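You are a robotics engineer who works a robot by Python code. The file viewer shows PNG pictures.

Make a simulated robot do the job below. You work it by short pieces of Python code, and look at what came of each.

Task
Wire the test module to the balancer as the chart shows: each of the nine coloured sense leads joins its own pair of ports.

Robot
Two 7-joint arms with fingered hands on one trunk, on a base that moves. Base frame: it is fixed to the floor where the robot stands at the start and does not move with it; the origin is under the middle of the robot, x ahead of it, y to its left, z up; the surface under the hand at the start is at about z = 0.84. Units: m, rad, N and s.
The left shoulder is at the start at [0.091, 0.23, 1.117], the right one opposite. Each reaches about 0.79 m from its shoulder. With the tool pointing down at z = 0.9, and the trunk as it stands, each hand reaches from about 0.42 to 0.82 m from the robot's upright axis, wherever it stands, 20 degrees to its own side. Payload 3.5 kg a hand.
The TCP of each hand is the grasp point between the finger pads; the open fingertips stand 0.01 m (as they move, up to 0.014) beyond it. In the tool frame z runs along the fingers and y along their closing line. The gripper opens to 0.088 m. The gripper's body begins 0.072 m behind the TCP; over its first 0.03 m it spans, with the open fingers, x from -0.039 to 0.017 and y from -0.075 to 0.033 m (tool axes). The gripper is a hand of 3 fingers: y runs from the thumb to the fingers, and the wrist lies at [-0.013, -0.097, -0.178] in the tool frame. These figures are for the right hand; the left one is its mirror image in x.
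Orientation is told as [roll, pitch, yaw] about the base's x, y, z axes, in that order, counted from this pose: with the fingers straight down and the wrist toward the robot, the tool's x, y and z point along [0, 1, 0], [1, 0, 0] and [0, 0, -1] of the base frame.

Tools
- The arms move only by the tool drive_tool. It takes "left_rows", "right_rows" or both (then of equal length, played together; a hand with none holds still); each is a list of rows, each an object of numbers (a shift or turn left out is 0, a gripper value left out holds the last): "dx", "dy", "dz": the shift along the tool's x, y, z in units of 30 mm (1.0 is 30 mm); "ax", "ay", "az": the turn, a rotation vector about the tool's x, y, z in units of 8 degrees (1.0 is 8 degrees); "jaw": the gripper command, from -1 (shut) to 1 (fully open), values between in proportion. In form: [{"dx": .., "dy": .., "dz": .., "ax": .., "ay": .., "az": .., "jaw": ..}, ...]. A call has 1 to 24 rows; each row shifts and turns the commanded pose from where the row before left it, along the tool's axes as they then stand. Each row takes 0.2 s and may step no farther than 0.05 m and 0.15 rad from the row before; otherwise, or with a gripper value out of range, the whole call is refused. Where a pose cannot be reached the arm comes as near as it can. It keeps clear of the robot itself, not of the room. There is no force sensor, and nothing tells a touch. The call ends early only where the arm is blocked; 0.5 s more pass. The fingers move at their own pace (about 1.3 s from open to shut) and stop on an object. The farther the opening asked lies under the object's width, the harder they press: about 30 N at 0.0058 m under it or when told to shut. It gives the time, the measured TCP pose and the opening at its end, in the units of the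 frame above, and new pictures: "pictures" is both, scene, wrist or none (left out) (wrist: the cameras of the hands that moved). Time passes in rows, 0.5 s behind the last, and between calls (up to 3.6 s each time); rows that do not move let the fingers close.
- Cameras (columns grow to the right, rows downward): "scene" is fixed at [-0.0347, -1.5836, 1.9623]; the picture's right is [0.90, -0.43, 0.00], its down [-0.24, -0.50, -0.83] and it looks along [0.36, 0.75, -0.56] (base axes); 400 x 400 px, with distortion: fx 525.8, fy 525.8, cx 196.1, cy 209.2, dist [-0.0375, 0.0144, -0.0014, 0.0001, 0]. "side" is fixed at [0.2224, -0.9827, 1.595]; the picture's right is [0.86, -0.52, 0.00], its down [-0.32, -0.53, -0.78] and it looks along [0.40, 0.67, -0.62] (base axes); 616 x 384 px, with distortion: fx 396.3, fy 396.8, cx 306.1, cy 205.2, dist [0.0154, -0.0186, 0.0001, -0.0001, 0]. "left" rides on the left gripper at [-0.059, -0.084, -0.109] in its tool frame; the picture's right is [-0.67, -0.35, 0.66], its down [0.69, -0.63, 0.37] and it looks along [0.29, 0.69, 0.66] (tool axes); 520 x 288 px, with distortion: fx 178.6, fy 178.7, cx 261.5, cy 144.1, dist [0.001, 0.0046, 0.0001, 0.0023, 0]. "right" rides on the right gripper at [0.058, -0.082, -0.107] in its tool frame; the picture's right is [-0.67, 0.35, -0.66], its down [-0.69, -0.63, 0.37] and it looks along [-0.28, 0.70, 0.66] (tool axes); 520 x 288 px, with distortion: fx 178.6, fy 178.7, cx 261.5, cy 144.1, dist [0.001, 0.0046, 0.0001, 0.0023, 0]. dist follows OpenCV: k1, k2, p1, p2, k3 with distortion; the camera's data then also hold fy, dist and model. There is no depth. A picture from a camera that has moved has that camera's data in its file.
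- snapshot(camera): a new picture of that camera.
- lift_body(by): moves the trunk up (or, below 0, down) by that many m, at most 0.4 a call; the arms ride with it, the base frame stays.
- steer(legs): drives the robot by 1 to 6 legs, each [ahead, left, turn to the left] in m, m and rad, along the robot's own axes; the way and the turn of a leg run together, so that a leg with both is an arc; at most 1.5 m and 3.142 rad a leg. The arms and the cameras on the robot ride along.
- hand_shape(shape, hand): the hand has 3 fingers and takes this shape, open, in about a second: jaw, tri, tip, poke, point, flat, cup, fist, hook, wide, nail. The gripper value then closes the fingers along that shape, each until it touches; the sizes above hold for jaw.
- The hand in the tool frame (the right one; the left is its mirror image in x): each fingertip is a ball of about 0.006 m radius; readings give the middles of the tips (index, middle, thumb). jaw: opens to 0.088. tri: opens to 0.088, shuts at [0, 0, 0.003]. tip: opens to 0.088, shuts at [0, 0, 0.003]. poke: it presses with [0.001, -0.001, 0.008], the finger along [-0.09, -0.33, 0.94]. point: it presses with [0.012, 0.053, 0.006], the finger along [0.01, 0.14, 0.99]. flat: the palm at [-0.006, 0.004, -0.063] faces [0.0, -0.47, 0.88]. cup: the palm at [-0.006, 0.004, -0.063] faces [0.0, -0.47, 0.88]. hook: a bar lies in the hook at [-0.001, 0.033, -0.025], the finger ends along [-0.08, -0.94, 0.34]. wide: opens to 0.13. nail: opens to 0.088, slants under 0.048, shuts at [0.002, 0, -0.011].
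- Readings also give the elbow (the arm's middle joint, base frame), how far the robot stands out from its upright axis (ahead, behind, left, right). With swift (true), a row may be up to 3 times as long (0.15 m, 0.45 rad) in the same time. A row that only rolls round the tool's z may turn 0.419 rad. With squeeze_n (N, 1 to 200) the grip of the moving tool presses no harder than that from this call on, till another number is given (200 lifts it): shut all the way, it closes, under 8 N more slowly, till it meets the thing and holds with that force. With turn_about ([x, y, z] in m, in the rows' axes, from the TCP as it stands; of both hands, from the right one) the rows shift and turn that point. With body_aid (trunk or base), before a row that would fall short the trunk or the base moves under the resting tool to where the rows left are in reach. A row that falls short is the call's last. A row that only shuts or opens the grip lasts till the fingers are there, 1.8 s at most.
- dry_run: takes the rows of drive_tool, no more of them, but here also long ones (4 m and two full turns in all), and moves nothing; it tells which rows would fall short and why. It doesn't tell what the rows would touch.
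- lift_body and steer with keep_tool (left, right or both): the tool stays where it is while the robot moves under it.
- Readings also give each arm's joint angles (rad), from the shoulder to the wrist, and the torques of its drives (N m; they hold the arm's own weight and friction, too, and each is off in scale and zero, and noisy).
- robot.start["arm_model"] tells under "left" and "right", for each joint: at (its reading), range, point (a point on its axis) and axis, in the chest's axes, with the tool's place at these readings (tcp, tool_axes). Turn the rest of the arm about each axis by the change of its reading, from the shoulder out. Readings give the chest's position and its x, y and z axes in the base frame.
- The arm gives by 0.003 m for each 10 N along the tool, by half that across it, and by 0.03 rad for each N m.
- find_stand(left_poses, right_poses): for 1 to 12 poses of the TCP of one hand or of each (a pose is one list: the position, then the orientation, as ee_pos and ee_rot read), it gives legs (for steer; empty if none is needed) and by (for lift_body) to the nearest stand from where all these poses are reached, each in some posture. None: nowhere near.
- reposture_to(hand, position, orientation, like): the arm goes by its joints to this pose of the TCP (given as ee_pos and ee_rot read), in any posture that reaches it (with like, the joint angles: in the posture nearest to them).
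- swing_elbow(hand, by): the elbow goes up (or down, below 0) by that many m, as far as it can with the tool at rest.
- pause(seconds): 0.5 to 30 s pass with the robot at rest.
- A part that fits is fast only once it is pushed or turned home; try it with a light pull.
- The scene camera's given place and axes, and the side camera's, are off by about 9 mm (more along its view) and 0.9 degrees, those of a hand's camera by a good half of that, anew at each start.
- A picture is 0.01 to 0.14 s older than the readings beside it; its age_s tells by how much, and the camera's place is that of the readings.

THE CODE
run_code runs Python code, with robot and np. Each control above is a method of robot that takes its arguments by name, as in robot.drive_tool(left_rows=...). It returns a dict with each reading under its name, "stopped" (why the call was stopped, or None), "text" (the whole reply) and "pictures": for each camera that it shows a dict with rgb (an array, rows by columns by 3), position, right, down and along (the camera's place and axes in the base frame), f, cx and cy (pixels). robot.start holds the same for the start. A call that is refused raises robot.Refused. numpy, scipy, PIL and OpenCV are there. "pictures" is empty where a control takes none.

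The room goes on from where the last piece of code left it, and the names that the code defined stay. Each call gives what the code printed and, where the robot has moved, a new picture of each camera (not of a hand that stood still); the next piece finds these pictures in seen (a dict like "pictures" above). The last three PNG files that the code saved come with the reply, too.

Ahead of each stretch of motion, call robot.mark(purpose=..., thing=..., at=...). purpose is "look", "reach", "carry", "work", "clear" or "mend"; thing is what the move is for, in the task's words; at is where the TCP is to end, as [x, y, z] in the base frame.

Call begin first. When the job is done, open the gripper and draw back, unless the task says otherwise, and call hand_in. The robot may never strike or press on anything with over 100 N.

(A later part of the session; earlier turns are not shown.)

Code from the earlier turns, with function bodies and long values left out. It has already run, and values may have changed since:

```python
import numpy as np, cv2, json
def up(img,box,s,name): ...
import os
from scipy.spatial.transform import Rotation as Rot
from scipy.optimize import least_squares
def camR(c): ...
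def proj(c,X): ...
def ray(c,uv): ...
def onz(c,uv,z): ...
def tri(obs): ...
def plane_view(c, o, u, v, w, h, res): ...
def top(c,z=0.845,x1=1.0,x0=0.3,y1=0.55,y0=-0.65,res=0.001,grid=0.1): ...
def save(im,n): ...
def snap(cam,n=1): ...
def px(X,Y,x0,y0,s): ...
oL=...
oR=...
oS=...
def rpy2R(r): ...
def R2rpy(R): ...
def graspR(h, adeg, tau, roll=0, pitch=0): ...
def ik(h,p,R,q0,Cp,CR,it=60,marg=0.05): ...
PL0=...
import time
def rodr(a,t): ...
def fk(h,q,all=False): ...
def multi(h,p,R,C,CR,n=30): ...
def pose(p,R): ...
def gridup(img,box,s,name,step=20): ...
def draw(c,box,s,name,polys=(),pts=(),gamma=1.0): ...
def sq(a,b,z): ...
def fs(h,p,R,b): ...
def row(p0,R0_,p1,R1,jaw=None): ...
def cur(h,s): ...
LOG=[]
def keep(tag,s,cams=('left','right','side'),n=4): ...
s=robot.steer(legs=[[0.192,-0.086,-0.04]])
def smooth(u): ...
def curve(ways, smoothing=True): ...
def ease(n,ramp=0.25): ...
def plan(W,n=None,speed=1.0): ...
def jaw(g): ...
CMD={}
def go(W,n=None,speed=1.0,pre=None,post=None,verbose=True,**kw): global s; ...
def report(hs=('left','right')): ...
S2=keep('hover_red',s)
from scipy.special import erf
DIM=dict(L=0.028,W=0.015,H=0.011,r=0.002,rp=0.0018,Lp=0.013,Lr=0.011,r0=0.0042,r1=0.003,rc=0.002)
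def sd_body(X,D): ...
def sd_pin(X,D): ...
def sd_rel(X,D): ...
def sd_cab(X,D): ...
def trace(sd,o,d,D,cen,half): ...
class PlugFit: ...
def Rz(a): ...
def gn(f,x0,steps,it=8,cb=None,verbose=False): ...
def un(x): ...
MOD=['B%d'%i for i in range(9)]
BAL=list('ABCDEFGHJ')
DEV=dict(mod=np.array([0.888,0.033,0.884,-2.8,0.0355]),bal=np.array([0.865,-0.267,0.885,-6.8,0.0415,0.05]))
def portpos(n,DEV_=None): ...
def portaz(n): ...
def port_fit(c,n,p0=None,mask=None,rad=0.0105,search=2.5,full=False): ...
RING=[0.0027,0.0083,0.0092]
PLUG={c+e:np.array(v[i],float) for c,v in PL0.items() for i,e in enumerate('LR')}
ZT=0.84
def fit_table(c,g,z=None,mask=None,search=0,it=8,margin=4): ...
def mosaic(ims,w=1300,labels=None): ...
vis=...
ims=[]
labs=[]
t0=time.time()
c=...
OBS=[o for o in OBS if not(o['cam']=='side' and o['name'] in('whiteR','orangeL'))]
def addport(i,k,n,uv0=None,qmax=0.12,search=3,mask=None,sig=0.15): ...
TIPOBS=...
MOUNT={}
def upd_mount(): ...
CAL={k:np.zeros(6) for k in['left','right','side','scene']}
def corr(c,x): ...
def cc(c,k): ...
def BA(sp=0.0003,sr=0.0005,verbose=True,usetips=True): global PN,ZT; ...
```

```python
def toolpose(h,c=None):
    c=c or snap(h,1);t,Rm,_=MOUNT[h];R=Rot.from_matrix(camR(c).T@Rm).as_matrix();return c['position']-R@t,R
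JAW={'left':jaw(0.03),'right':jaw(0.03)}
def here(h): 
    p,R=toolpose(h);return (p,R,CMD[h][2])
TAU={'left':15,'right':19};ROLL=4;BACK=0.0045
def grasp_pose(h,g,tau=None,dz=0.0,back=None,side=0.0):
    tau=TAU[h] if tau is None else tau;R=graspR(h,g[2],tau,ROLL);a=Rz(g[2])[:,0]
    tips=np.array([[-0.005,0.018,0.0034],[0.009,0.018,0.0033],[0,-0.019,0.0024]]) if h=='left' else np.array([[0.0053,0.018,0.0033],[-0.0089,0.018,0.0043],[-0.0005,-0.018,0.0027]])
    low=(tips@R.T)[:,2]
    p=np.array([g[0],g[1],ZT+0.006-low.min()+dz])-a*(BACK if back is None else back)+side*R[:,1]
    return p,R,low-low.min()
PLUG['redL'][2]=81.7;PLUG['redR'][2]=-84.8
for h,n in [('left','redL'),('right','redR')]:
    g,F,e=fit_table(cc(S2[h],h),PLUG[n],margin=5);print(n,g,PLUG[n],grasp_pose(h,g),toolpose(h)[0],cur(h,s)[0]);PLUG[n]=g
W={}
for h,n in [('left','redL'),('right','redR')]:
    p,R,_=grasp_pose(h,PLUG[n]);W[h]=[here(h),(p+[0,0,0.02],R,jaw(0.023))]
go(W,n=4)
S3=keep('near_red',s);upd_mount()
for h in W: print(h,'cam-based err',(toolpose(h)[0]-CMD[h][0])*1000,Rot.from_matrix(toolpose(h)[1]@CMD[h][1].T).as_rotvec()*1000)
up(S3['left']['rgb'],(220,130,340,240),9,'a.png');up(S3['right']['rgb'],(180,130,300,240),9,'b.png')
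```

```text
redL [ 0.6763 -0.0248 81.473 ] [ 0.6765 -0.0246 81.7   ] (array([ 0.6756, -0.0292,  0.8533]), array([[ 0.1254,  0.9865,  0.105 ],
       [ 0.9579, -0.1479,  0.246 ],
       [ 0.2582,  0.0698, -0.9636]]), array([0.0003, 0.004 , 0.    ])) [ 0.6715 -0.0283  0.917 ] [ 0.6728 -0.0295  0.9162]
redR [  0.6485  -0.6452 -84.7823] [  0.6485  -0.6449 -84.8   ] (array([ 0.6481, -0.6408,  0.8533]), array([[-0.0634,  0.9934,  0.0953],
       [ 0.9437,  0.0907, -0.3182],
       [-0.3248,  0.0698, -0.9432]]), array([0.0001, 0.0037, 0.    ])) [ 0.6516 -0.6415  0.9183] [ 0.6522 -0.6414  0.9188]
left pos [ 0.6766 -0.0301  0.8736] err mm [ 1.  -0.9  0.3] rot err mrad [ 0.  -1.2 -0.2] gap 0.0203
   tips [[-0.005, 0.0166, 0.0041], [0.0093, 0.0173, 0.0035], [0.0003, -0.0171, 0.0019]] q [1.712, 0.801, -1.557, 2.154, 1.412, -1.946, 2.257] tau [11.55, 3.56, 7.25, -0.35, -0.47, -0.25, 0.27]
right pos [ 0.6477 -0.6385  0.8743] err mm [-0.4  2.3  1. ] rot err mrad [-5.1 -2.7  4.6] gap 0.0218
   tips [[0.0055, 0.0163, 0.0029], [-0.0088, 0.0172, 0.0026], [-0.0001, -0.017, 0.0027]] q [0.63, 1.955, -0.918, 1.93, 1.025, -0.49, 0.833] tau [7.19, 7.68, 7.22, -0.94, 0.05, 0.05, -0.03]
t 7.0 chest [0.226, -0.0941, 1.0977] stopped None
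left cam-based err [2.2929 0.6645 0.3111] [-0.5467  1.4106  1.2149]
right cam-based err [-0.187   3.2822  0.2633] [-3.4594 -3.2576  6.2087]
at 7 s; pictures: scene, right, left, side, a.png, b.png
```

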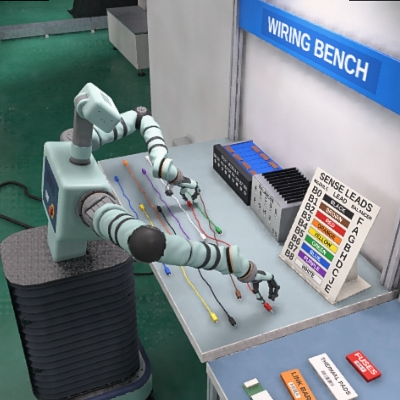

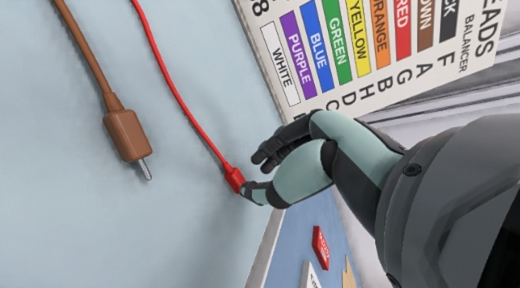

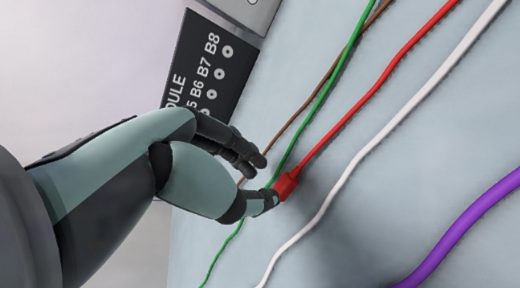

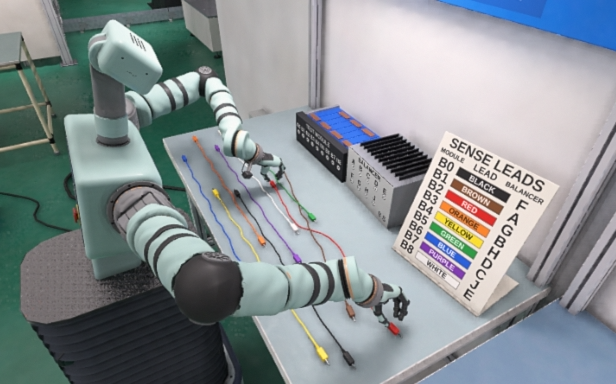

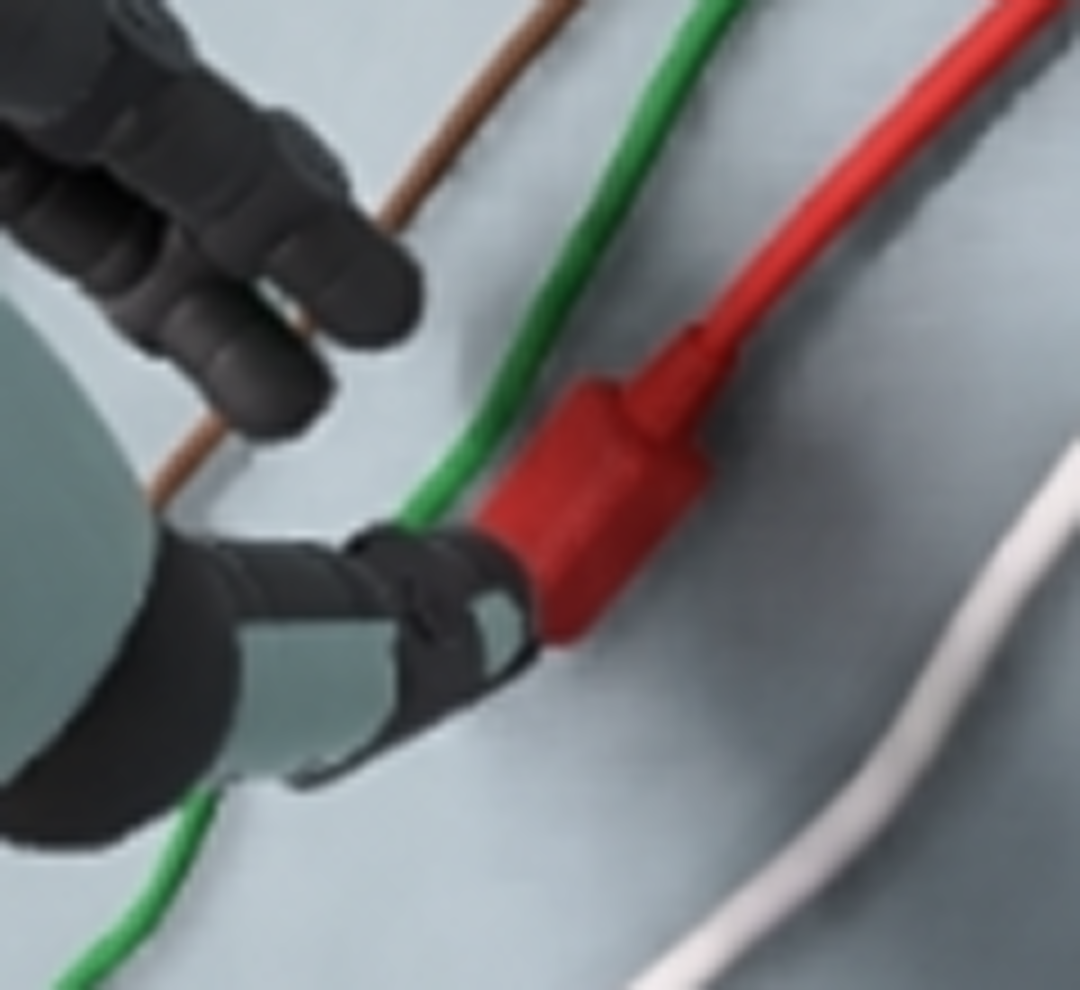

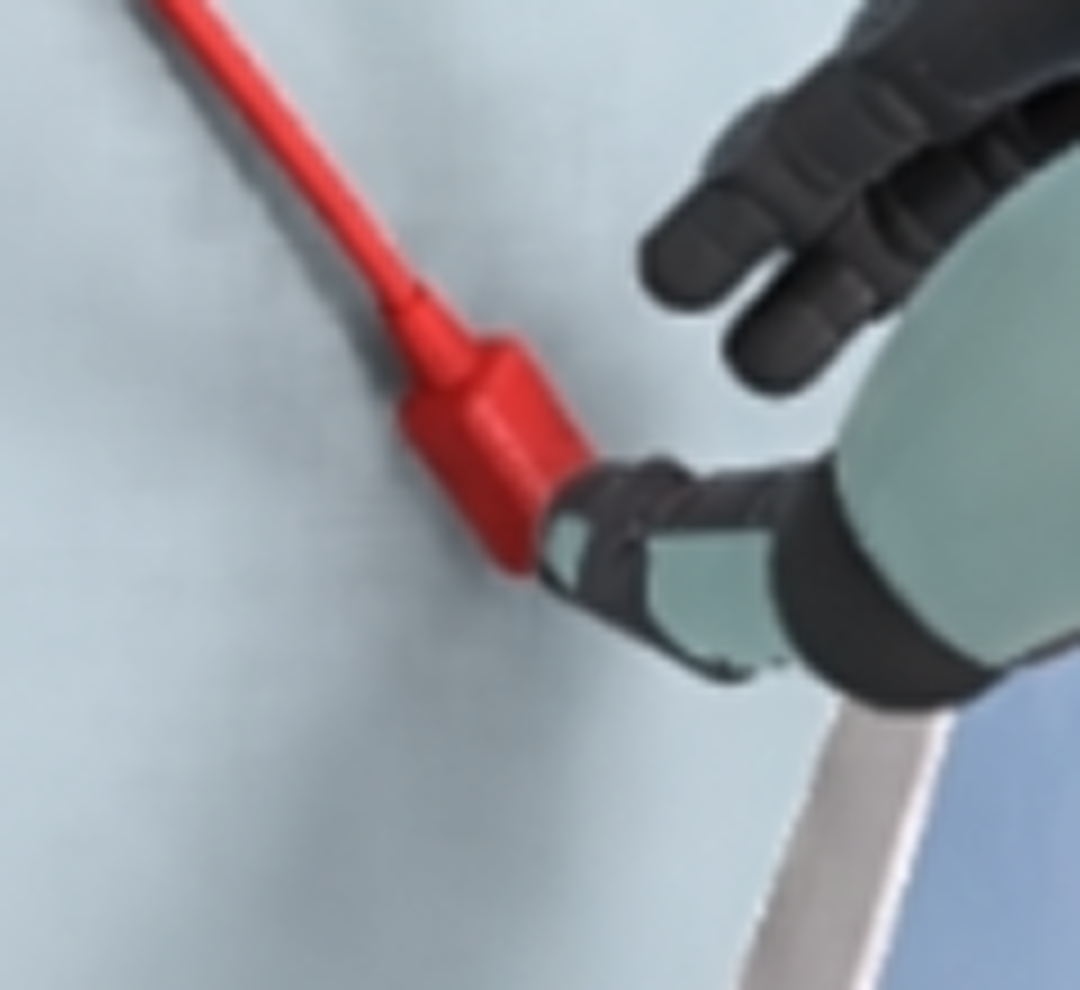

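```python
def handmask(c,h,grow=2):
    # rough mask of the hand: dark or sage-green pixels joined to the hand's side of the picture
    I=c['f32'];mx=I.max(2);mn=I.min(2);sat=mx-mn
    dark=(mx<95)&(sat<30);sage=(I[...,1]>I[...,0]+10)&(I[...,1]>=I[...,2]-3)&(sat<45)&(mx<175)
    m=(dark|sage).astype(np.uint8);m=cv2.morphologyEx(m,cv2.MORPH_CLOSE,np.ones((3,3)))
    reg=np.zeros_like(m)
    if h=='left': cv2.fillPoly(reg,[np.array([[0,100],[200,100],[245,130],[272,152],[272,170],[284,190],[284,205],[250,226],[0,288]])],1)
    else: cv2.fillPoly(reg,[np.array([[520,100],[310,105],[270,130],[246,150],[246,170],[235,185],[235,200],[270,218],[520,288]])],1)
    m=m*reg
    return cv2.dilate(m,cv2.getStructuringElement(cv2.MORPH_ELLIPSE,(2*grow+1,)*2))>0
i=len(LOG)-1;ims=[]
for h,n in [('left','redL'),('right','redR'),('right','brownR')]:
    c=cc(S3[h],h);m=handmask(c,h);g,F,e=fit_table(c,PLUG[n],mask=m,margin=5);print(n,g,PLUG[n],e);p=np.r_[g[:2],ZT+0.005]
    OBS.append(dict(i=i,cam=h,name=n,uv=proj(c,p),sig=0.35));ims.append(F.show(p,Rz(g[2]),sc=8))
for n in ['B8','B7','B6']:
    r=addport(i,'left',n,proj(cc(S3['left'],'left'),portpos(n)),search=2);print(n,r['uv']-proj(cc(S3['left'],'left'),portpos(n)))
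TIPOBS+=[('left',s['left_fingertips'][0],px(362,288,220,130,9)),('left',s['left_fingertips'][1],px(272,378,220,130,9)),('right',s['right_fingertips'][0],px(692,258,180,130,9)),('right',s['right_fingertips'][1],px(778,342,180,130,9))]
save(mosaic(ims),'a.png');BA()
ims=[]
for h,n,box in [('left','redL',(220,130,320,240)),('right','redR',(200,130,300,240))]:
    c=cc(S3[h],h);pt,Rt=toolpose(h,S3[h]);pl=[]
    for tau,col in [(5,(255,255,0)),(TAU[h],(0,255,255))]:
        pg,Rg,_=grasp_pose(h,PLUG[n],tau=tau);pp=np.r_[PLUG[n][:2],ZT+0.005];a=Rz(PLUG[n][2])[:,0]
        X=np.array([pp-0.0135*a,pp+0.0135*a,pp+0.026*a]);X=(X-pg)@Rg@Rt.T+pt;pl.append((X,col))
    ims.append(draw(c,box,6,None,pl,[(q,col) for X,col in pl for q in X]+[(pt+Rt@np.array(t),(255,0,255)) for t in s[h+'_fingertips']]))
save(mosaic(ims),'b.png')
```

```text
redL [ 0.6767 -0.0249 82.2533] [ 0.6763 -0.0248 81.473 ] 4.87242502110391
redR [  0.6484  -0.6423 -84.7534] [  0.6485  -0.6452 -84.7823] 5.492664460151716
brownR [   0.5953   -0.5587 -103.6646] [   0.5952   -0.5605 -104.    ] 3.812440865469748
B8 [-0.0779  0.9005]
B7 [-0.0634  0.7173]
B6 [-0.0259  0.5879]
cost 53.62501384827269 n 286
left [ 4.7 -1.   5.6  2.6  6.1 -0.6] +- [0.4 0.5 1.1 1.7 1.3 1.3]
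right [  2.    0.8 -15.1  -0.1  -3.6  -4.6] +- [0.6 0.5 1.  1.4 1.4 1.4]
side [-1.7 -3.3 -7.2 -2.1 -3.2 -2.6] +- [2.9 2.8 2.3 2.3 2.4 2.1]
mod [ 0.8867  0.0344  0.8884 -3.1882  0.035 ] [0.0013 0.0006 0.0007 0.1623 0.0001]
bal [ 0.8694 -0.2657  0.8823 -6.6402  0.042   0.051 ] [0.0017 0.0007 0.0015 0.5077 0.0002 0.0008]
ZT 0.8424614502013954 0.000953054400429918
0 left rms 0.16 [-0.2 -0.2  0.1 -0.3  0.2  0.2] []
0 right rms 0.18 [-0.2  0.  -0.1 -0.2  0.5  0.3] [('whiteR', [-0.1, 1.0])]
1 left rms 0.09 [ 0.1  0.4  0.   0.5 -0.1 -0.3] []
1 right rms 0.16 [ 0.4  0.   0.1  0.3 -0.8 -0.2] []
2 left rms 0.23 [0.  0.1 0.2 0.3 0.  0.2] []
2 right rms 0.18 [-0.2 -1.1 -0.2 -0.2  0.1 -0.2] []
0 side rms 0.13 [0. 0. 0. 0. 0. 0.] []
3 left rms 0.17 [ 0.1 -0.2 -0.3 -0.3 -0.1 -0.2] []
3 right rms 0.19 [ 0.3  0.5  0.1  0.2 -0.1  0.1] []
tips [[0.1, -0.3], [0.0, 0.2], [-0.8, 0.1], [-0.7, 0.5], [-0.2, -0.7], [-0.8, -1.0], [1.0, 0.5], [-0.3, 0.3], [-0.5, 0.2], [0.4, -0.3]]
at 7 s; pictures: a.png, b.png
```

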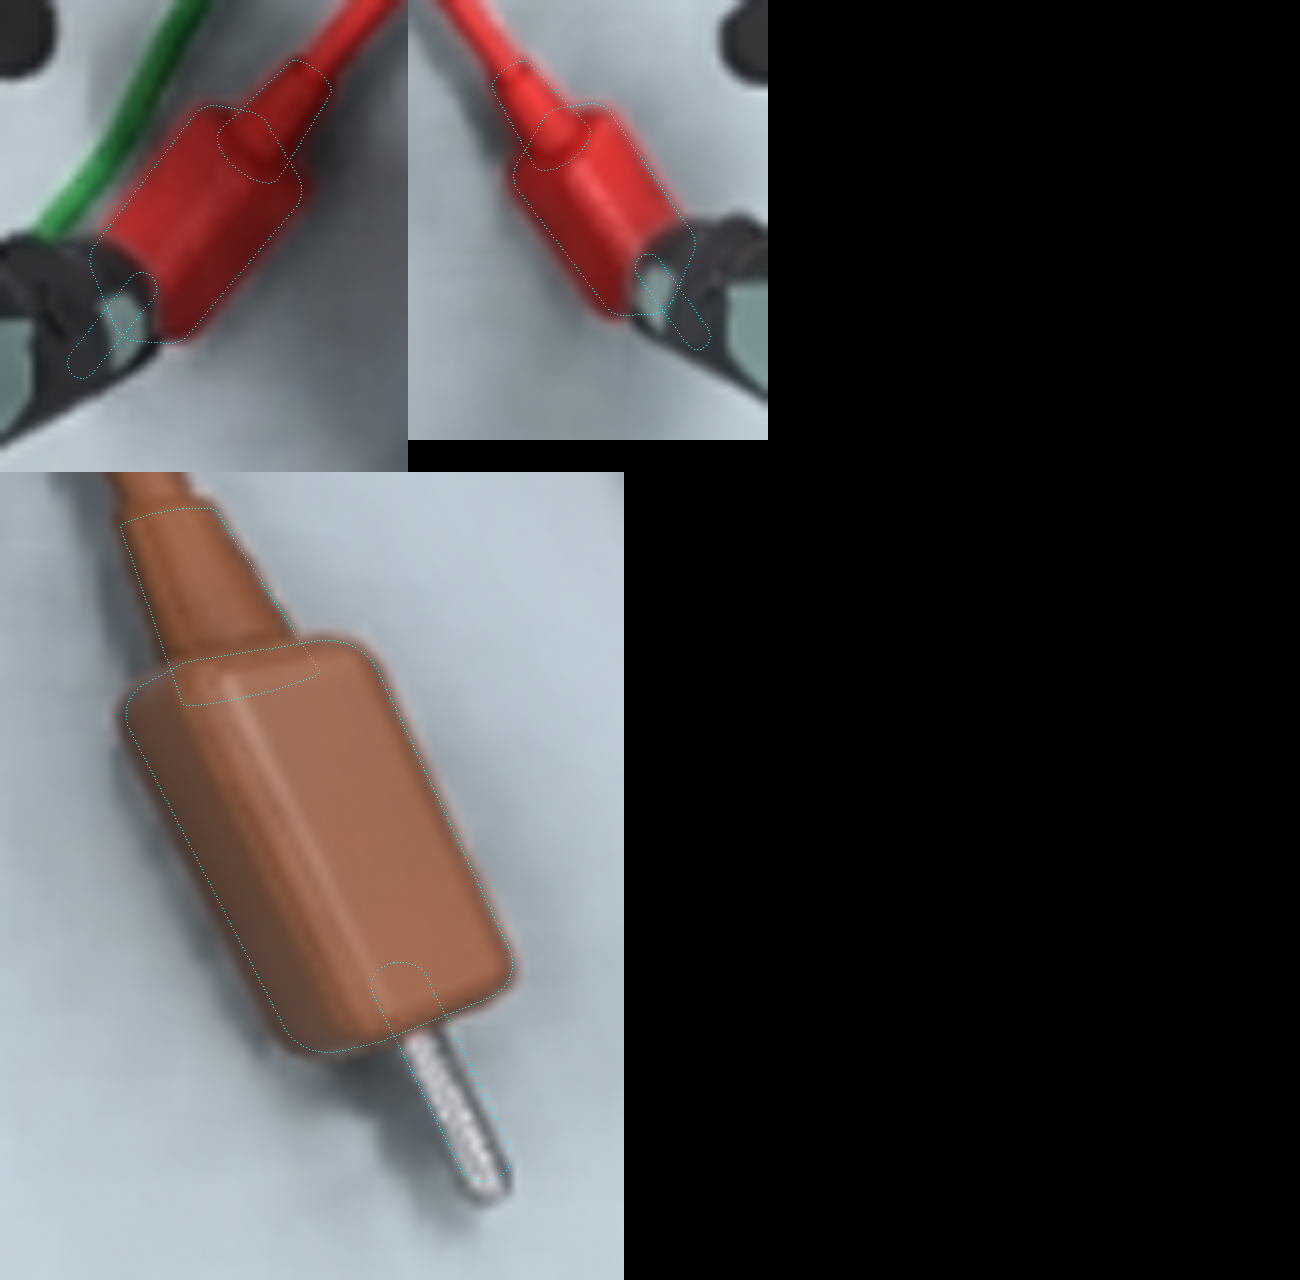

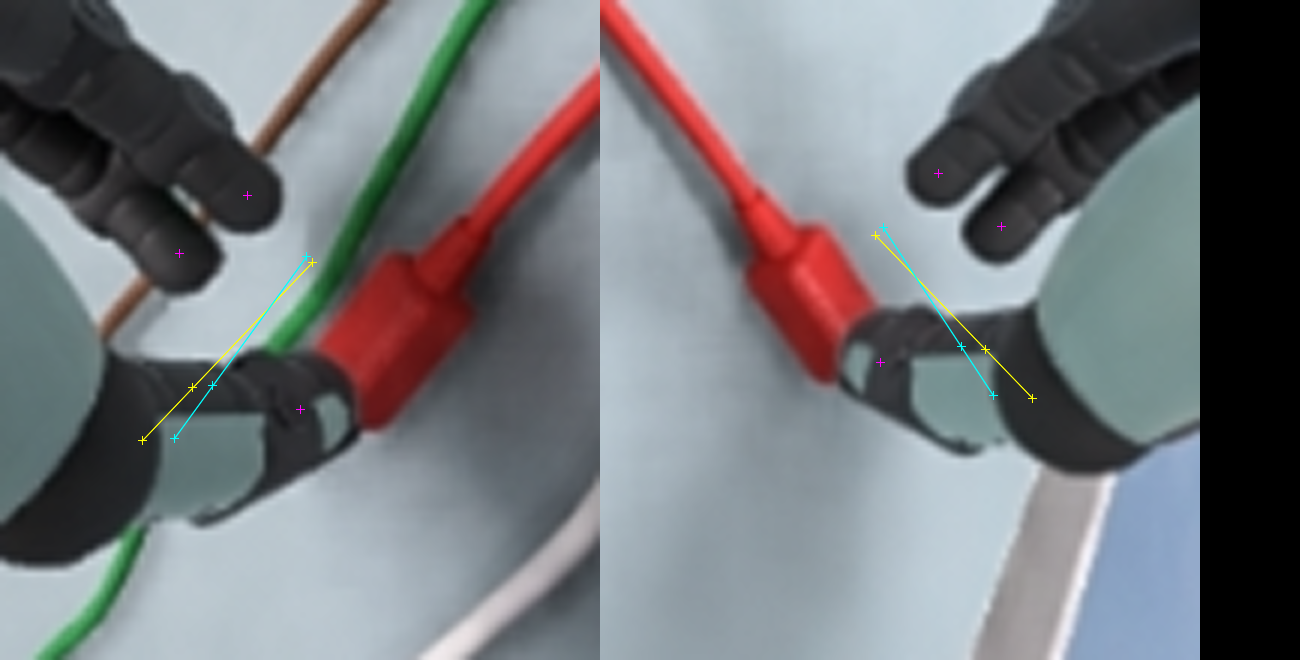

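```python
_old=PlugFit.basis
def basis(S,p,R,D=None):
    D=D or S.D;o=R.T@(S.c['position']-p);d=S.d@R
    parts=[(sd_body,[0,0,0],0.02),(sd_rel,[-D['L']/2-D['Lr']/2,0,0],0.012),(sd_pin,[D['L']/2+D['Lp']/2,0,0],0.012),(sd_cab,[-D['L']/2-D['Lr']-0.008,0,0],0.016)]
    cov=[];N=[]
    for f,cen,half in parts:
        dm,te,n,tm=trace(f,o,d,D,cen,half);cov.append(0.5*(1-erf(dm/(tm*S.ang*S.sig*1.414))));N.append(n)
    order=[3,1,0,2] if o[0]<-D['L']/2 else ([2,0,1,3] if o[0]>D['L']/2 else [0,1,3,2])
    rem=np.ones(len(d));vis=[None]*4
    for i in order: vis[i]=cov[i]*rem;rem=rem*(1-cov[i])
    n=N[0];sg=np.sign(o);f=np.maximum(n*sg,0)**2+1e-3;f/=f.sum(1)[:,None]
    B=[vis[0][:,None]*np.c_[f,f[:,1]*f[:,2]]]
    v=vis[1]+vis[3];n=(N[1]*vis[1][:,None]+N[3]*vis[3][:,None])/(v[:,None]+1e-6);B.append(v[:,None]*np.c_[np.ones(len(n)),n[:,2]])
    n=N[2];fc=np.clip(-(n*d).sum(1),0,1);B.append(vis[2][:,None]*np.c_[np.ones(len(n)),n[:,2],fc**3])
    B.append(rem[:,None]*S.poly)
    if S.shadow:
        t=(-D['H']/2-o[2])/d[:,2];X=o+t[:,None]*d;X[:,2]=0
        ds=np.maximum(sd_body(X,D),0);B.append(rem[:,None]*np.c_[np.exp(-ds/0.005),np.exp(-np.maximum(sd_pin(X,D),0)/0.004)])
    return np.hstack(B)
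PlugFit.basis=basis
views=[(2,'left','redL'),(2,'right','redR'),(2,'right','brownR'),(3,'left','redL'),(3,'right','redR'),(3,'right','brownR')]
PLUG['brownR'][2]=-103.7
Fs=[]
for i,h,n in views:
    c=corr(LOG[i]['pics'][h],CAL[h]);Fs.append(PlugFit(c,np.r_[PLUG[n][:2],ZT+0.005],Rz(PLUG[n][2]),mask=handmask(c,h),margin=6,sig=0.6))
keys=['L','W','H','r','rp','Lp','Lr','r0','r1','rc']
def un(x,j):
    D=dict(DIM);D.update(zip(keys,x[:10]));g=x[10+3*j:13+3*j];return np.array([g[0],g[1],ZT+D['H']/2]),Rz(g[2]),D
cache={}
def fres(x):
    out=[]
    for j,F in enumerate(Fs):
        k=(j,tuple(x[:10]),tuple(x[10+3*j:13+3*j]))
        if k not in cache: cache[k]=F.res(*un(x,j))
        out.append(cache[k])
    return np.concatenate(out)
def cb(x,k):
    cache.clear()
    for j,F in enumerate(Fs):F.reweight(*un(x,j),k=25)
t0=time.time()
x,A,r=gn(fres,np.r_[[DIM[k] for k in keys],np.concatenate([PLUG[n] for _,_,n in views])],[1e-4]*10+[1e-4,1e-4,0.3]*6,it=10,cb=cb)
print(dict(zip(keys,np.round(x[:10]*1000,2))),x[10:].reshape(-1,3),r.std(),time.time()-t0)
save(mosaic([F.show(*un(x,j),sc=7,pad=0) for j,F in enumerate(Fs)]),'a.png')
```

```text
{'L': np.float64(28.13), 'W': np.float64(13.89), 'H': np.float64(12.31), 'r': np.float64(4.36), 'rp': np.float64(1.25), 'Lp': np.float64(13.37), 'Lr': np.float64(9.55), 'r0': np.float64(3.86), 'r1': np.float64(2.87), 'rc': np.float64(2.1)} [[   0.6756   -0.0253   81.9834]
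 [   0.6485   -0.6457  -85.2315]
 [   0.5955   -0.5616 -103.9549]
 [   0.6762   -0.0252   81.745 ]
 [   0.6482   -0.643   -84.9941]
 [   0.5955   -0.5595 -103.5393]] 4.313506510543611 36.19512963294983
at 7 s; pictures: a.png
```

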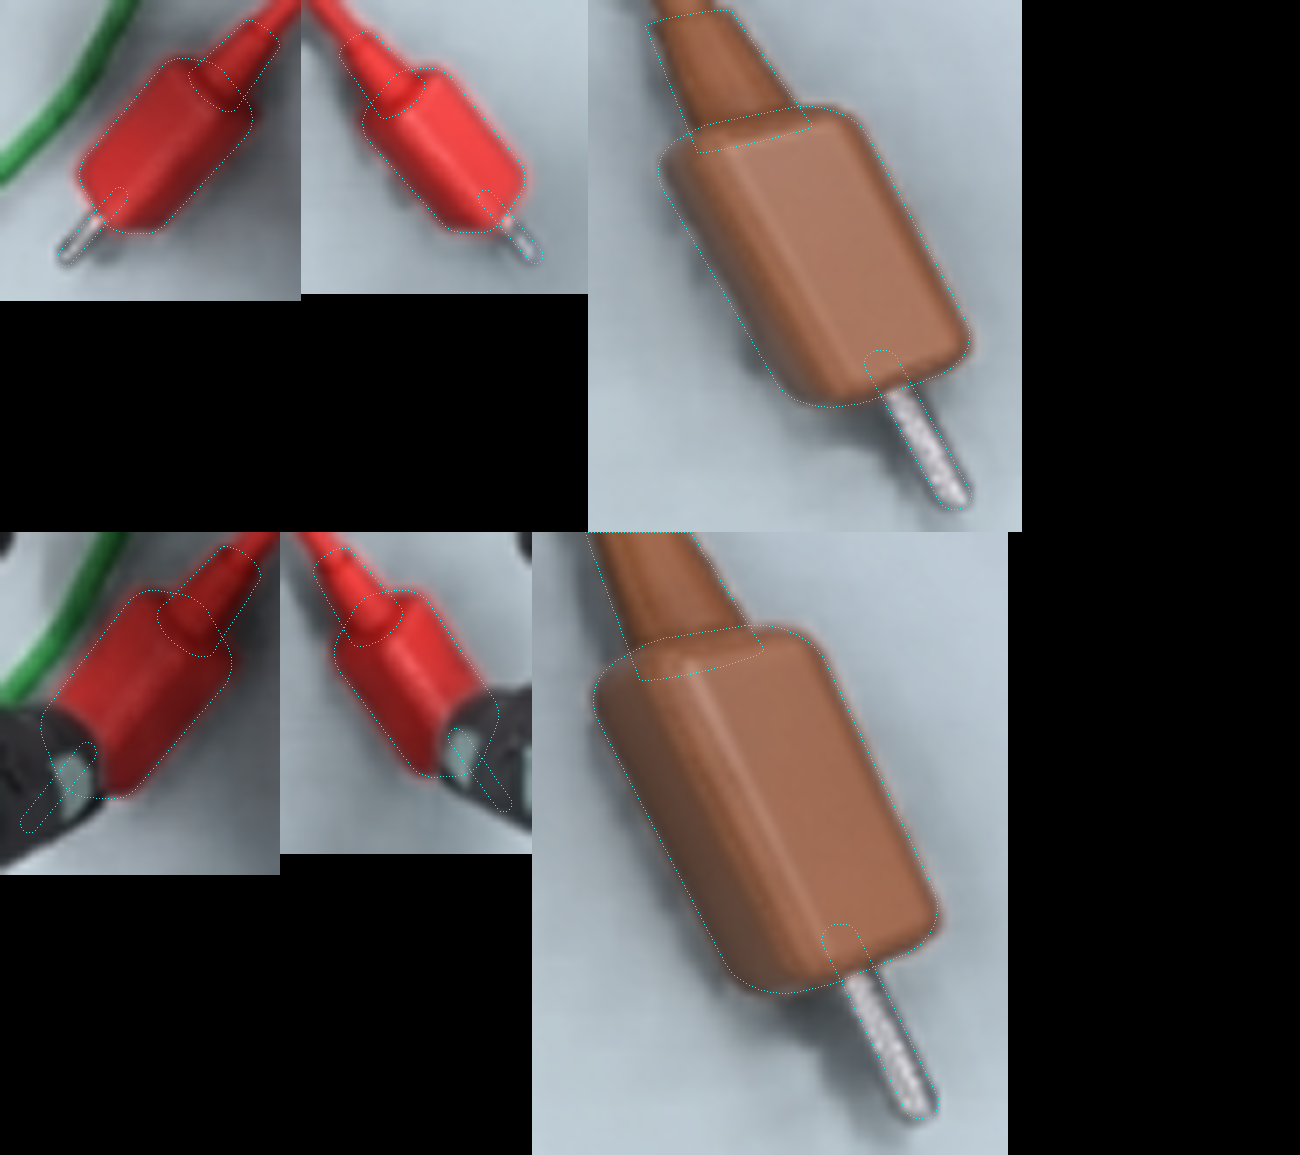

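```python
for h in ['left','right']:
  for L in LOG:
        S=L['s'];p,R=cur(h,S);pc,Rc=toolpose(h,L['pics'][h])
        C=np.array(S['chest position']);CRr=np.array(S['chest axes']).T;pf,Rf=fk(h,S[h+'_joint angles']);pf=C+CRr@pf;Rf=CRr@Rf
        cam=L['pics'][h]['position']
        print(h,L['tag'].ljust(10),'tcp-fk',np.round((p-pf)*1000,1),np.round(Rot.from_matrix(R@Rf.T).as_rotvec()*1000,1),'cam-fk',np.round((pc-pf)*1000,1),np.round(Rot.from_matrix(Rc@Rf.T).as_rotvec()*1000,1))
print(open('pics/'+sorted(os.listdir('pics'))[-2]).read()[:800])
DIM['r']=0.002
keys=['L','W','H','Lp','Lr','r0','r1','rc','rp','rp']
x0=np.r_[[DIM[k] for k in keys],x[10:]]
x,A,r=gn(fres,x0,[1e-4]*10+[1e-4,1e-4,0.3]*6,it=6,cb=cb)
print(dict(zip(keys,np.round(x[:10]*1000,2))),x[10:].reshape(-1,3),r.std())
save(mosaic([F.show(*un(x,j),sc=7,pad=0) for j,F in enumerate(Fs)]),'a.png')
```

```text
left start      tcp-fk [ 3.2 -0.9 -1.9] [ 0.   2.7 -1.2] cam-fk [ 3.7 -2.7 -2.3] [ 0.2  3.3 -2.2]
left stand      tcp-fk [ 3.7 -2.  -4. ] [ 0.9  4.4 -1. ] cam-fk [ 4.  -2.4 -3.8] [ 0.5  3.1 -1.1]
left hover_red  tcp-fk [ 4.8 -0.8 -3.3] [-0.4  4.2 -0.2] cam-fk [ 3.  -0.2 -2.5] [ 0.3  2.  -0.4]
left near_red   tcp-fk [ 3.2 -0.7 -2.7] [ 1.5  1.  -0.4] cam-fk [ 4.5  0.8 -2.7] [0.9 3.6 0.9]
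right start      tcp-fk [ 3.6 -0.6 -1.1] [-0.3  2.8  0.2] cam-fk [ 3.1 -2.5 -0.2] [-0.6  1.9 -1.6]
right stand      tcp-fk [ 1.7 -2.9 -2.9] [ 0.4  1.6 -0.9] cam-fk [ 2.6 -1.9 -3. ] [-0.4  3.7  0.2]
right hover_red  tcp-fk [ 3.8 -0.6 -2.6] [ 1.1  3.1 -0.6] cam-fk [ 3.1 -1.  -2.9] [ 0.6  2.9 -1.1]
right near_red   tcp-fk [ 3.  -0.4 -1.3] [-3.4  2.9 -1.5] cam-fk [ 3.2  0.6 -2.1] [-1.7  2.3  0.2]
{"position": [0.2224, -0.9827, 1.595], "right": [0.8554, -0.518, 0.0], "down": [-0.3236, -0.5344, -0.7808], "along": [0.4045, 0.6679, -0.6248], "f": 396.3, "cx": 306.1, "cy": 205.2, "fy": 396.8, "dist": [0.0154, -0.0186, 0.0001, -0.0001, 0], "model": "radial", "age_s": 0.067}
{'L': np.float64(26.92), 'W': np.float64(13.15), 'H': np.float64(10.28), 'Lp': np.float64(13.82), 'Lr': np.float64(10.45), 'r0': np.float64(4.03), 'r1': np.float64(2.87), 'rc': np.float64(2.17), 'rp': np.float64(1.33)} [[   0.6763   -0.0246   81.9493]
 [   0.6491   -0.6464  -85.2699]
 [   0.5957   -0.5618 -103.9759]
 [   0.6772   -0.0242   81.7403]
 [   0.6493   -0.6441  -84.6673]
 [   0.5959   -0.5597 -103.8119]] 4.477367272238852
at 7 s; pictures: a.png
```

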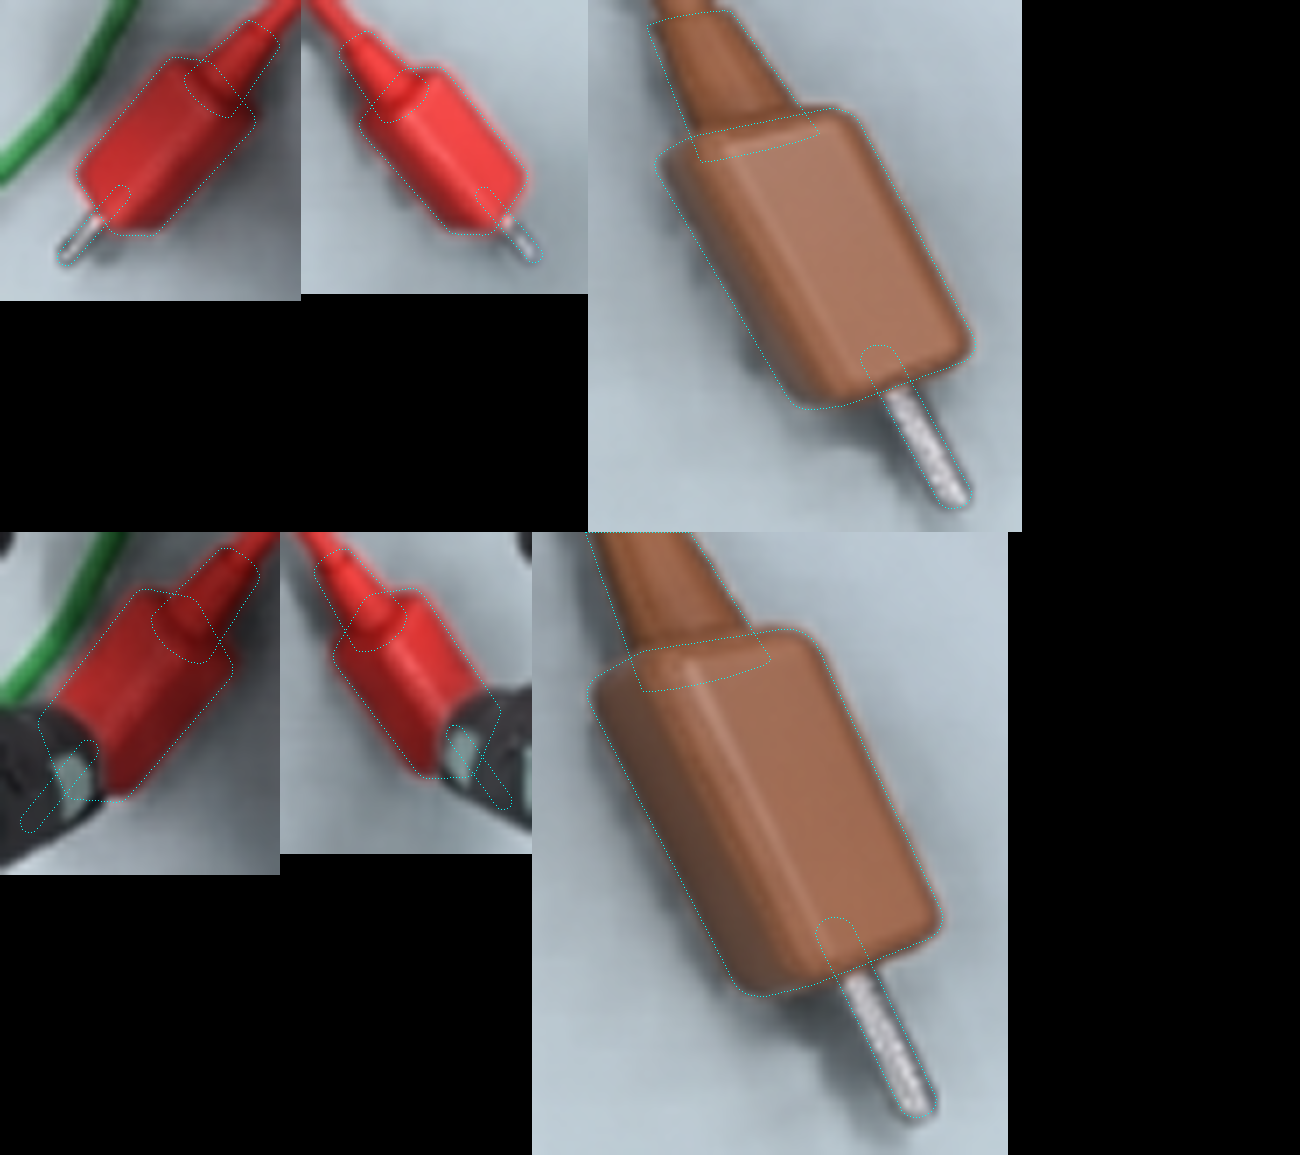

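```python
DIM.update(L=0.027,W=0.0131,H=0.0103,r=0.002,rp=0.0015,Lp=0.0139,Lr=0.0104,r0=0.004,r1=0.00285,rc=0.00215)
def fkpose(h,S):
    C=np.array(S['chest position']);CRr=Rot.from_matrix(np.array(S['chest axes']).T).as_matrix();pf,Rf=fk(h,S[h+'_joint angles']);return C+CRr@pf,CRr@Rf
FKO={}
def upd_fk():
    for h in['left','right']:
        d=[];r=[]
        for L in LOG:
            if h not in L['pics']:continue
            pf,Rf=fkpose(h,L['s'])
            for p,R in(cur(h,L['s']),toolpose(h,L['raw'][h])): d.append(p-pf);r.append(Rot.from_matrix(R@Rf.T).as_rotvec())
        FKO[h]=(np.mean(d,0),np.mean(r,0))
def upd_mount():
    for h in ['left','right']:
        ts=[];Rs=[]
        for L in LOG:
            if h in L['pics']:
                p,R=cur(h,L['s']);c=L['raw'][h];ts.append(R.T@(c['position']-p));Rs.append(camR(c)@R)
        MOUNT[h]=(np.mean(ts,0),Rot.from_matrix(np.array(Rs)).mean().as_matrix(),np.std(ts,0))
def fused(h,S,c):
    p1,R1=cur(h,S);p2,R2=toolpose(h,c);p3,R3=fkpose(h,S);p3=p3+FKO[h][0];R3=Rot.from_rotvec(FKO[h][1]).as_matrix()@R3
    return 0.37*p1+0.37*p2+0.26*p3,Rot.from_matrix(np.array([R1,R2,R3])).mean().as_matrix()
def camat(h,p,R,c):
    t,Rm,_=MOUNT[h];d=dict(c);d['position']=p+R@t;d['right'],d['down'],d['along']=Rm@R.T;return d
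def refuse(L):
    L['tool']={}
    for h in['left','right']:
        if h in L['raw']:
            L['tool'][h]=fused(h,L['s'],L['raw'][h]);L['pics'][h]=camat(h,*L['tool'][h],L['raw'][h])
for L in LOG: L['raw']=dict(L['pics'])
upd_mount();upd_fk()
for L in LOG: refuse(L)
def keep(tag,s,cams=('left','right','side'),n=4):
    for k in cams: snap(k,2)
    pics={k:snap(k,n) for k in cams}
    L=dict(tag=tag,s={k:v for k,v in s.items() if k!='pictures'},pics=pics,raw=dict(pics));LOG.append(L);refuse(L)
    for h in L['tool']:
        p,R=L['tool'][h];print(len(LOG)-1,tag,h,'fused',p,'err mm',np.round((p-CMD[h][0])*1000,1),'mrad',np.round(Rot.from_matrix(R@CMD[h][1].T).as_rotvec()*1000,0))
    return L
def here(h): return (*LOG[-1]['tool'][h],CMD[h][2])
def cam(h,i=-1): return cc(LOG[i]['pics'][h],h)
for o in OBS:
    if o['name'] not in MOD+BAL and o['i']>=2:
        c=cam(o['cam'],o['i']);g,F,e=fit_table(c,PLUG[o['name']],mask=handmask(c,o['cam']),margin=5);o['uv']=proj(c,np.r_[g[:2],ZT+0.005]);o['sig']=0.25
BA(sp=0.0005,sr=0.001)
def topzoom(c,g,h=None,half=0.045,res=0.00015,z=None,gap=0.022,**kw):
    z=ZT+0.003 if z is None else z
    im=plane_view(c,[g[0]+half,g[1]+half,z],[0,-1,0],[-1,0,0],2*half,2*half,res).copy()
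    T=lambda X:(int((g[1]+half-X[1])/res),int((g[0]+half-X[0])/res))
    box=np.array([[x,y,0] for x,y in[(-1,-1),(1,-1),(1,1),(-1,1)]])*[DIM['L']/2,DIM['W']/2,0]@Rz(g[2]).T+[g[0],g[1],0]
    cv2.polylines(im,[np.array([T(b) for b in box])],True,(0,255,255),1)
    if h:
        p,R,_=grasp_pose(h,g,**kw);sx=-1 if h=='left' else 1
        for t in [[0.0053*sx,gap/2+.006,0.003],[-0.009*sx,gap/2+.006,0.003],[0,-gap/2-.006,0.003]]: cv2.circle(im,T(p+R@t),int(0.006/res),(255,0,255),1)
    return im
ims=[]
for h,n in [('left','redL'),('right','redR')]:
    c=cam(h);g,F,e=fit_table(c,PLUG[n],mask=handmask(c,h),margin=5);print(n,g,PLUG[n]);PLUG[n][:2]=(PLUG[n][:2]+g[:2])/2;ims.append(topzoom(cam(h,2),PLUG[n],h,gap=0.0205))
ims.append(topzoom(cam('left',1),PLUG['redL'],'left',gap=0.0205))
save(mosaic(ims),'a.png')
```

```text
cost 36.001126155479284 n 286
left [ 4.  -0.6  7.1  0.3  2.6  0.3] +- [0.5 0.5 1.2 2.1 1.6 1.5]
right [  1.4   0.6 -15.4   1.7  -6.   -4.5] +- [0.6 0.5 1.1 1.6 1.8 1.6]
side [-1.6 -4.1 -7.9 -0.9 -3.5 -3.9] +- [3.  2.9 2.4 2.3 2.5 2.2]
mod [ 0.8873  0.0338  0.8873 -3.0947  0.035 ] [0.0014 0.0007 0.0009 0.172  0.0001]
bal [ 0.8697 -0.2662  0.882  -6.5413  0.0421  0.051 ] [0.0018 0.0007 0.0016 0.5086 0.0002 0.0008]
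ZT 0.8419113987463662 0.0010660757878276587
0 left rms 0.15 [ 0.  -0.2  0.1 -0.5  0.   0.2] []
0 right rms 0.18 [ 0.2  0.1 -0.1 -0.3 -0.1 -0.1] [('whiteR', [-0.0, 1.0])]
1 left rms 0.05 [ 0.   0.3  0.   0.5 -0.  -0.4] []
1 right rms 0.13 [ 0.1  0.1  0.1  0.4 -0.4  0.1] []
2 left rms 0.02 [-0.1  0.2 -0.   0.2  0.1  0.1] []
2 right rms 0.05 [-0.3 -0.6 -0.3 -0.3  0.2 -0.2] []
0 side rms 0.12 [0. 0. 0. 0. 0. 0.] []
3 left rms 0.03 [ 0.1 -0.1  0.   0.  -0.   0.1] []
3 right rms 0.04 [ 0.2  0.4  0.2  0.2 -0.1  0. ] []
tips [[0.2, -0.3], [0.0, 0.3], [-0.6, 0.0], [-0.6, 0.3], [-0.2, -0.9], [-0.9, -1.0], [1.2, 0.6], [-0.3, 0.4], [-0.2, 0.1], [0.6, -0.4]]
redL [ 0.6778 -0.0245 81.634 ] [ 0.6777 -0.0247 81.473 ]
redR [  0.6498  -0.6455 -84.7154] [  0.6497  -0.646  -84.7823]
at 7 s; pictures: a.png
```

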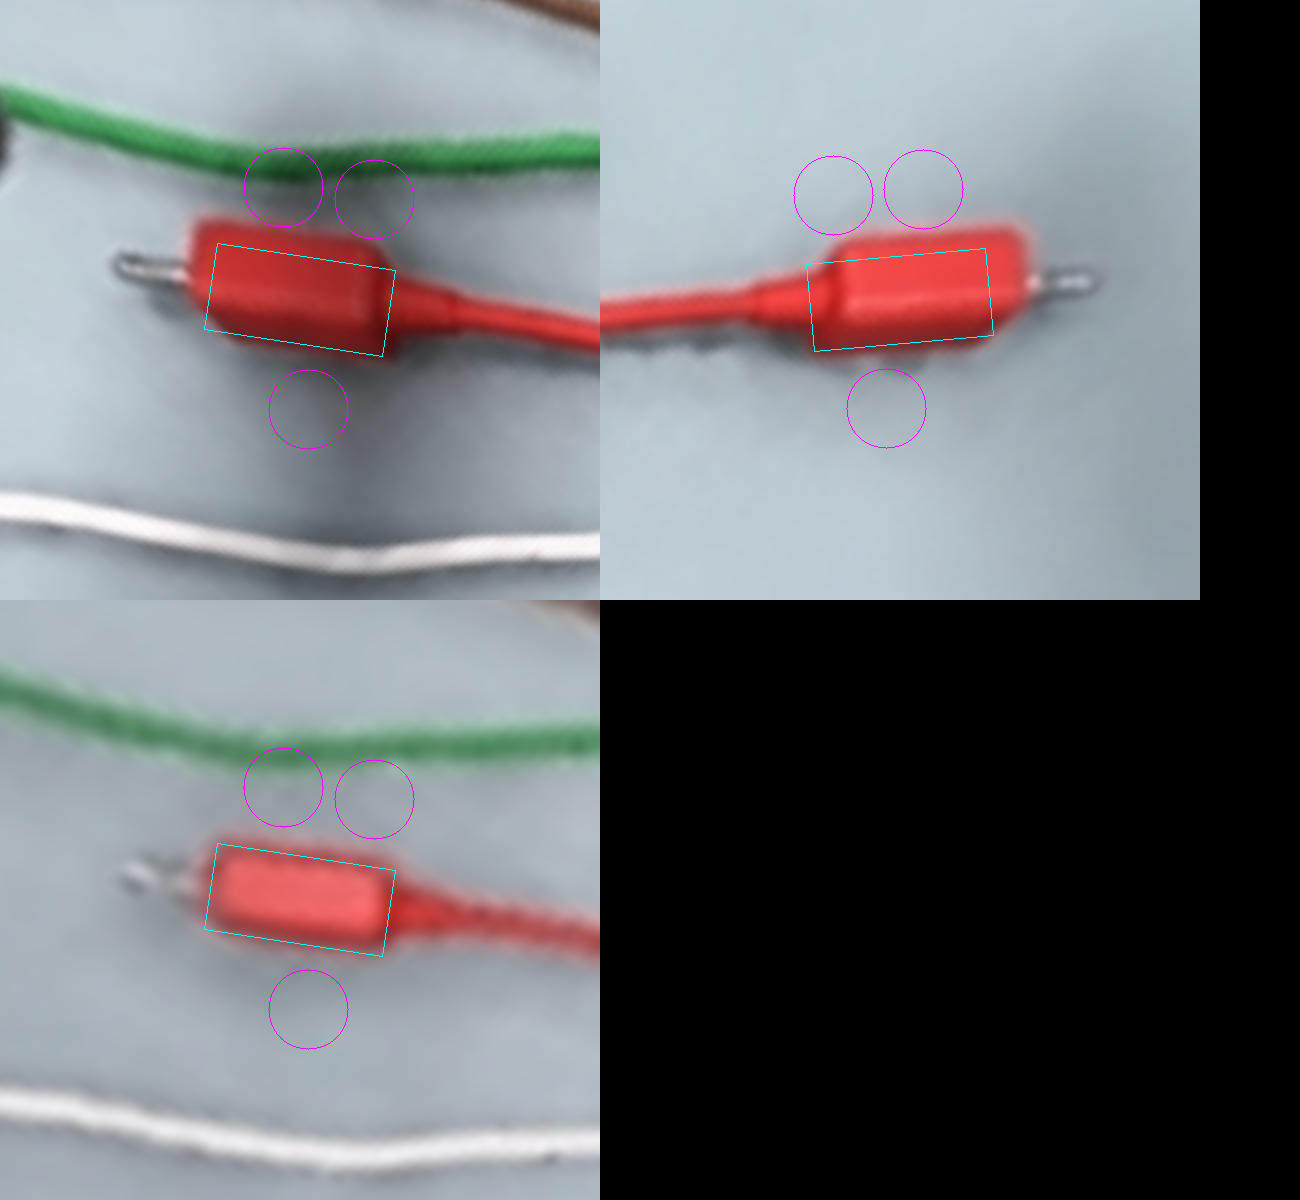

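```python
W={}
for h,n,sd_ in [('left','redL',-0.0012),('right','redR',0)]:
    p,R,_=grasp_pose(h,PLUG[n],dz=0.0005,side=sd_);W[h]=[here(h),(p,R,CMD[h][2])]
go(W,n=4)
L=keep('down_red',s)
def handviews(i=-1,sc=7,polys={},pts={}):
    return mosaic([draw(cam('left',i),(220,125,310,230),sc,None,polys.get('left',()),pts.get('left',())),draw(cam('right',i),(210,125,300,230),sc,None,polys.get('right',()),pts.get('right',()))])
for h,n in [('left','redL'),('right','redR')]:
    p,R=L['tool'][h];print(h,'tip bottoms above bench mm',((p+np.array(s[h+'_fingertips'])@R.T)[:,2]-0.006-ZT)*1000)
    c=cam(h);g,F,e=fit_table(c,PLUG[n],mask=handmask(c,h),margin=5);print(n,g,PLUG[n],e)
save(handviews(),'a.png')
```

```text
left pos [ 0.6749 -0.0286  0.8527] err mm [-1.   0.3  0.7] rot err mrad [ 0.  -1.2 -0.2] gap 0.0211
   tips [[-0.0045, 0.0182, 0.0044], [0.0093, 0.0173, 0.0035], [-0.0007, -0.0185, 0.0027]] q [1.665, 0.785, -1.581, 2.143, 1.347, -1.934, 2.267] tau [11.76, 3.46, 7.15, -0.02, -0.47, -0.28, 0.27]
right pos [ 0.6519 -0.6433  0.8513] err mm [ 2.5 -2.  -0.8] rot err mrad [-0.5  0.8  0.9] gap 0.0225
   tips [[0.0055, 0.0163, 0.0029], [-0.0088, 0.0172, 0.0026], [-0.0001, -0.0183, 0.002]] q [0.613, 1.897, -0.925, 1.89, 0.96, -0.49, 0.866] tau [7.15, 7.73, 7.14, -0.45, -0.05, 0.05, 0.06]
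t 8.1 chest [0.226, -0.0941, 1.0976] stopped None
4 down_red left fused [ 0.6752 -0.0283  0.852 ] err mm [-0.7  0.6  0.1] mrad [-1.  0. -0.]
4 down_red right fused [ 0.6514 -0.6431  0.8523] err mm [ 2.1 -1.8  0.2] mrad [-0.  0. -0.]
left tip bottoms above bench mm [-0.021   4.3365  0.0448]
redL [ 0.6776 -0.0245 81.8938] [ 0.6777 -0.0246 81.473 ] 5.690681672710903
right tip bottoms above bench mm [0.9959 5.9868 1.2625]
redR [  0.6505  -0.6458 -84.157 ] [  0.6498  -0.6458 -84.7823] 6.087064408891272
at 8 s; pictures: scene, right, left, side, a.png
```

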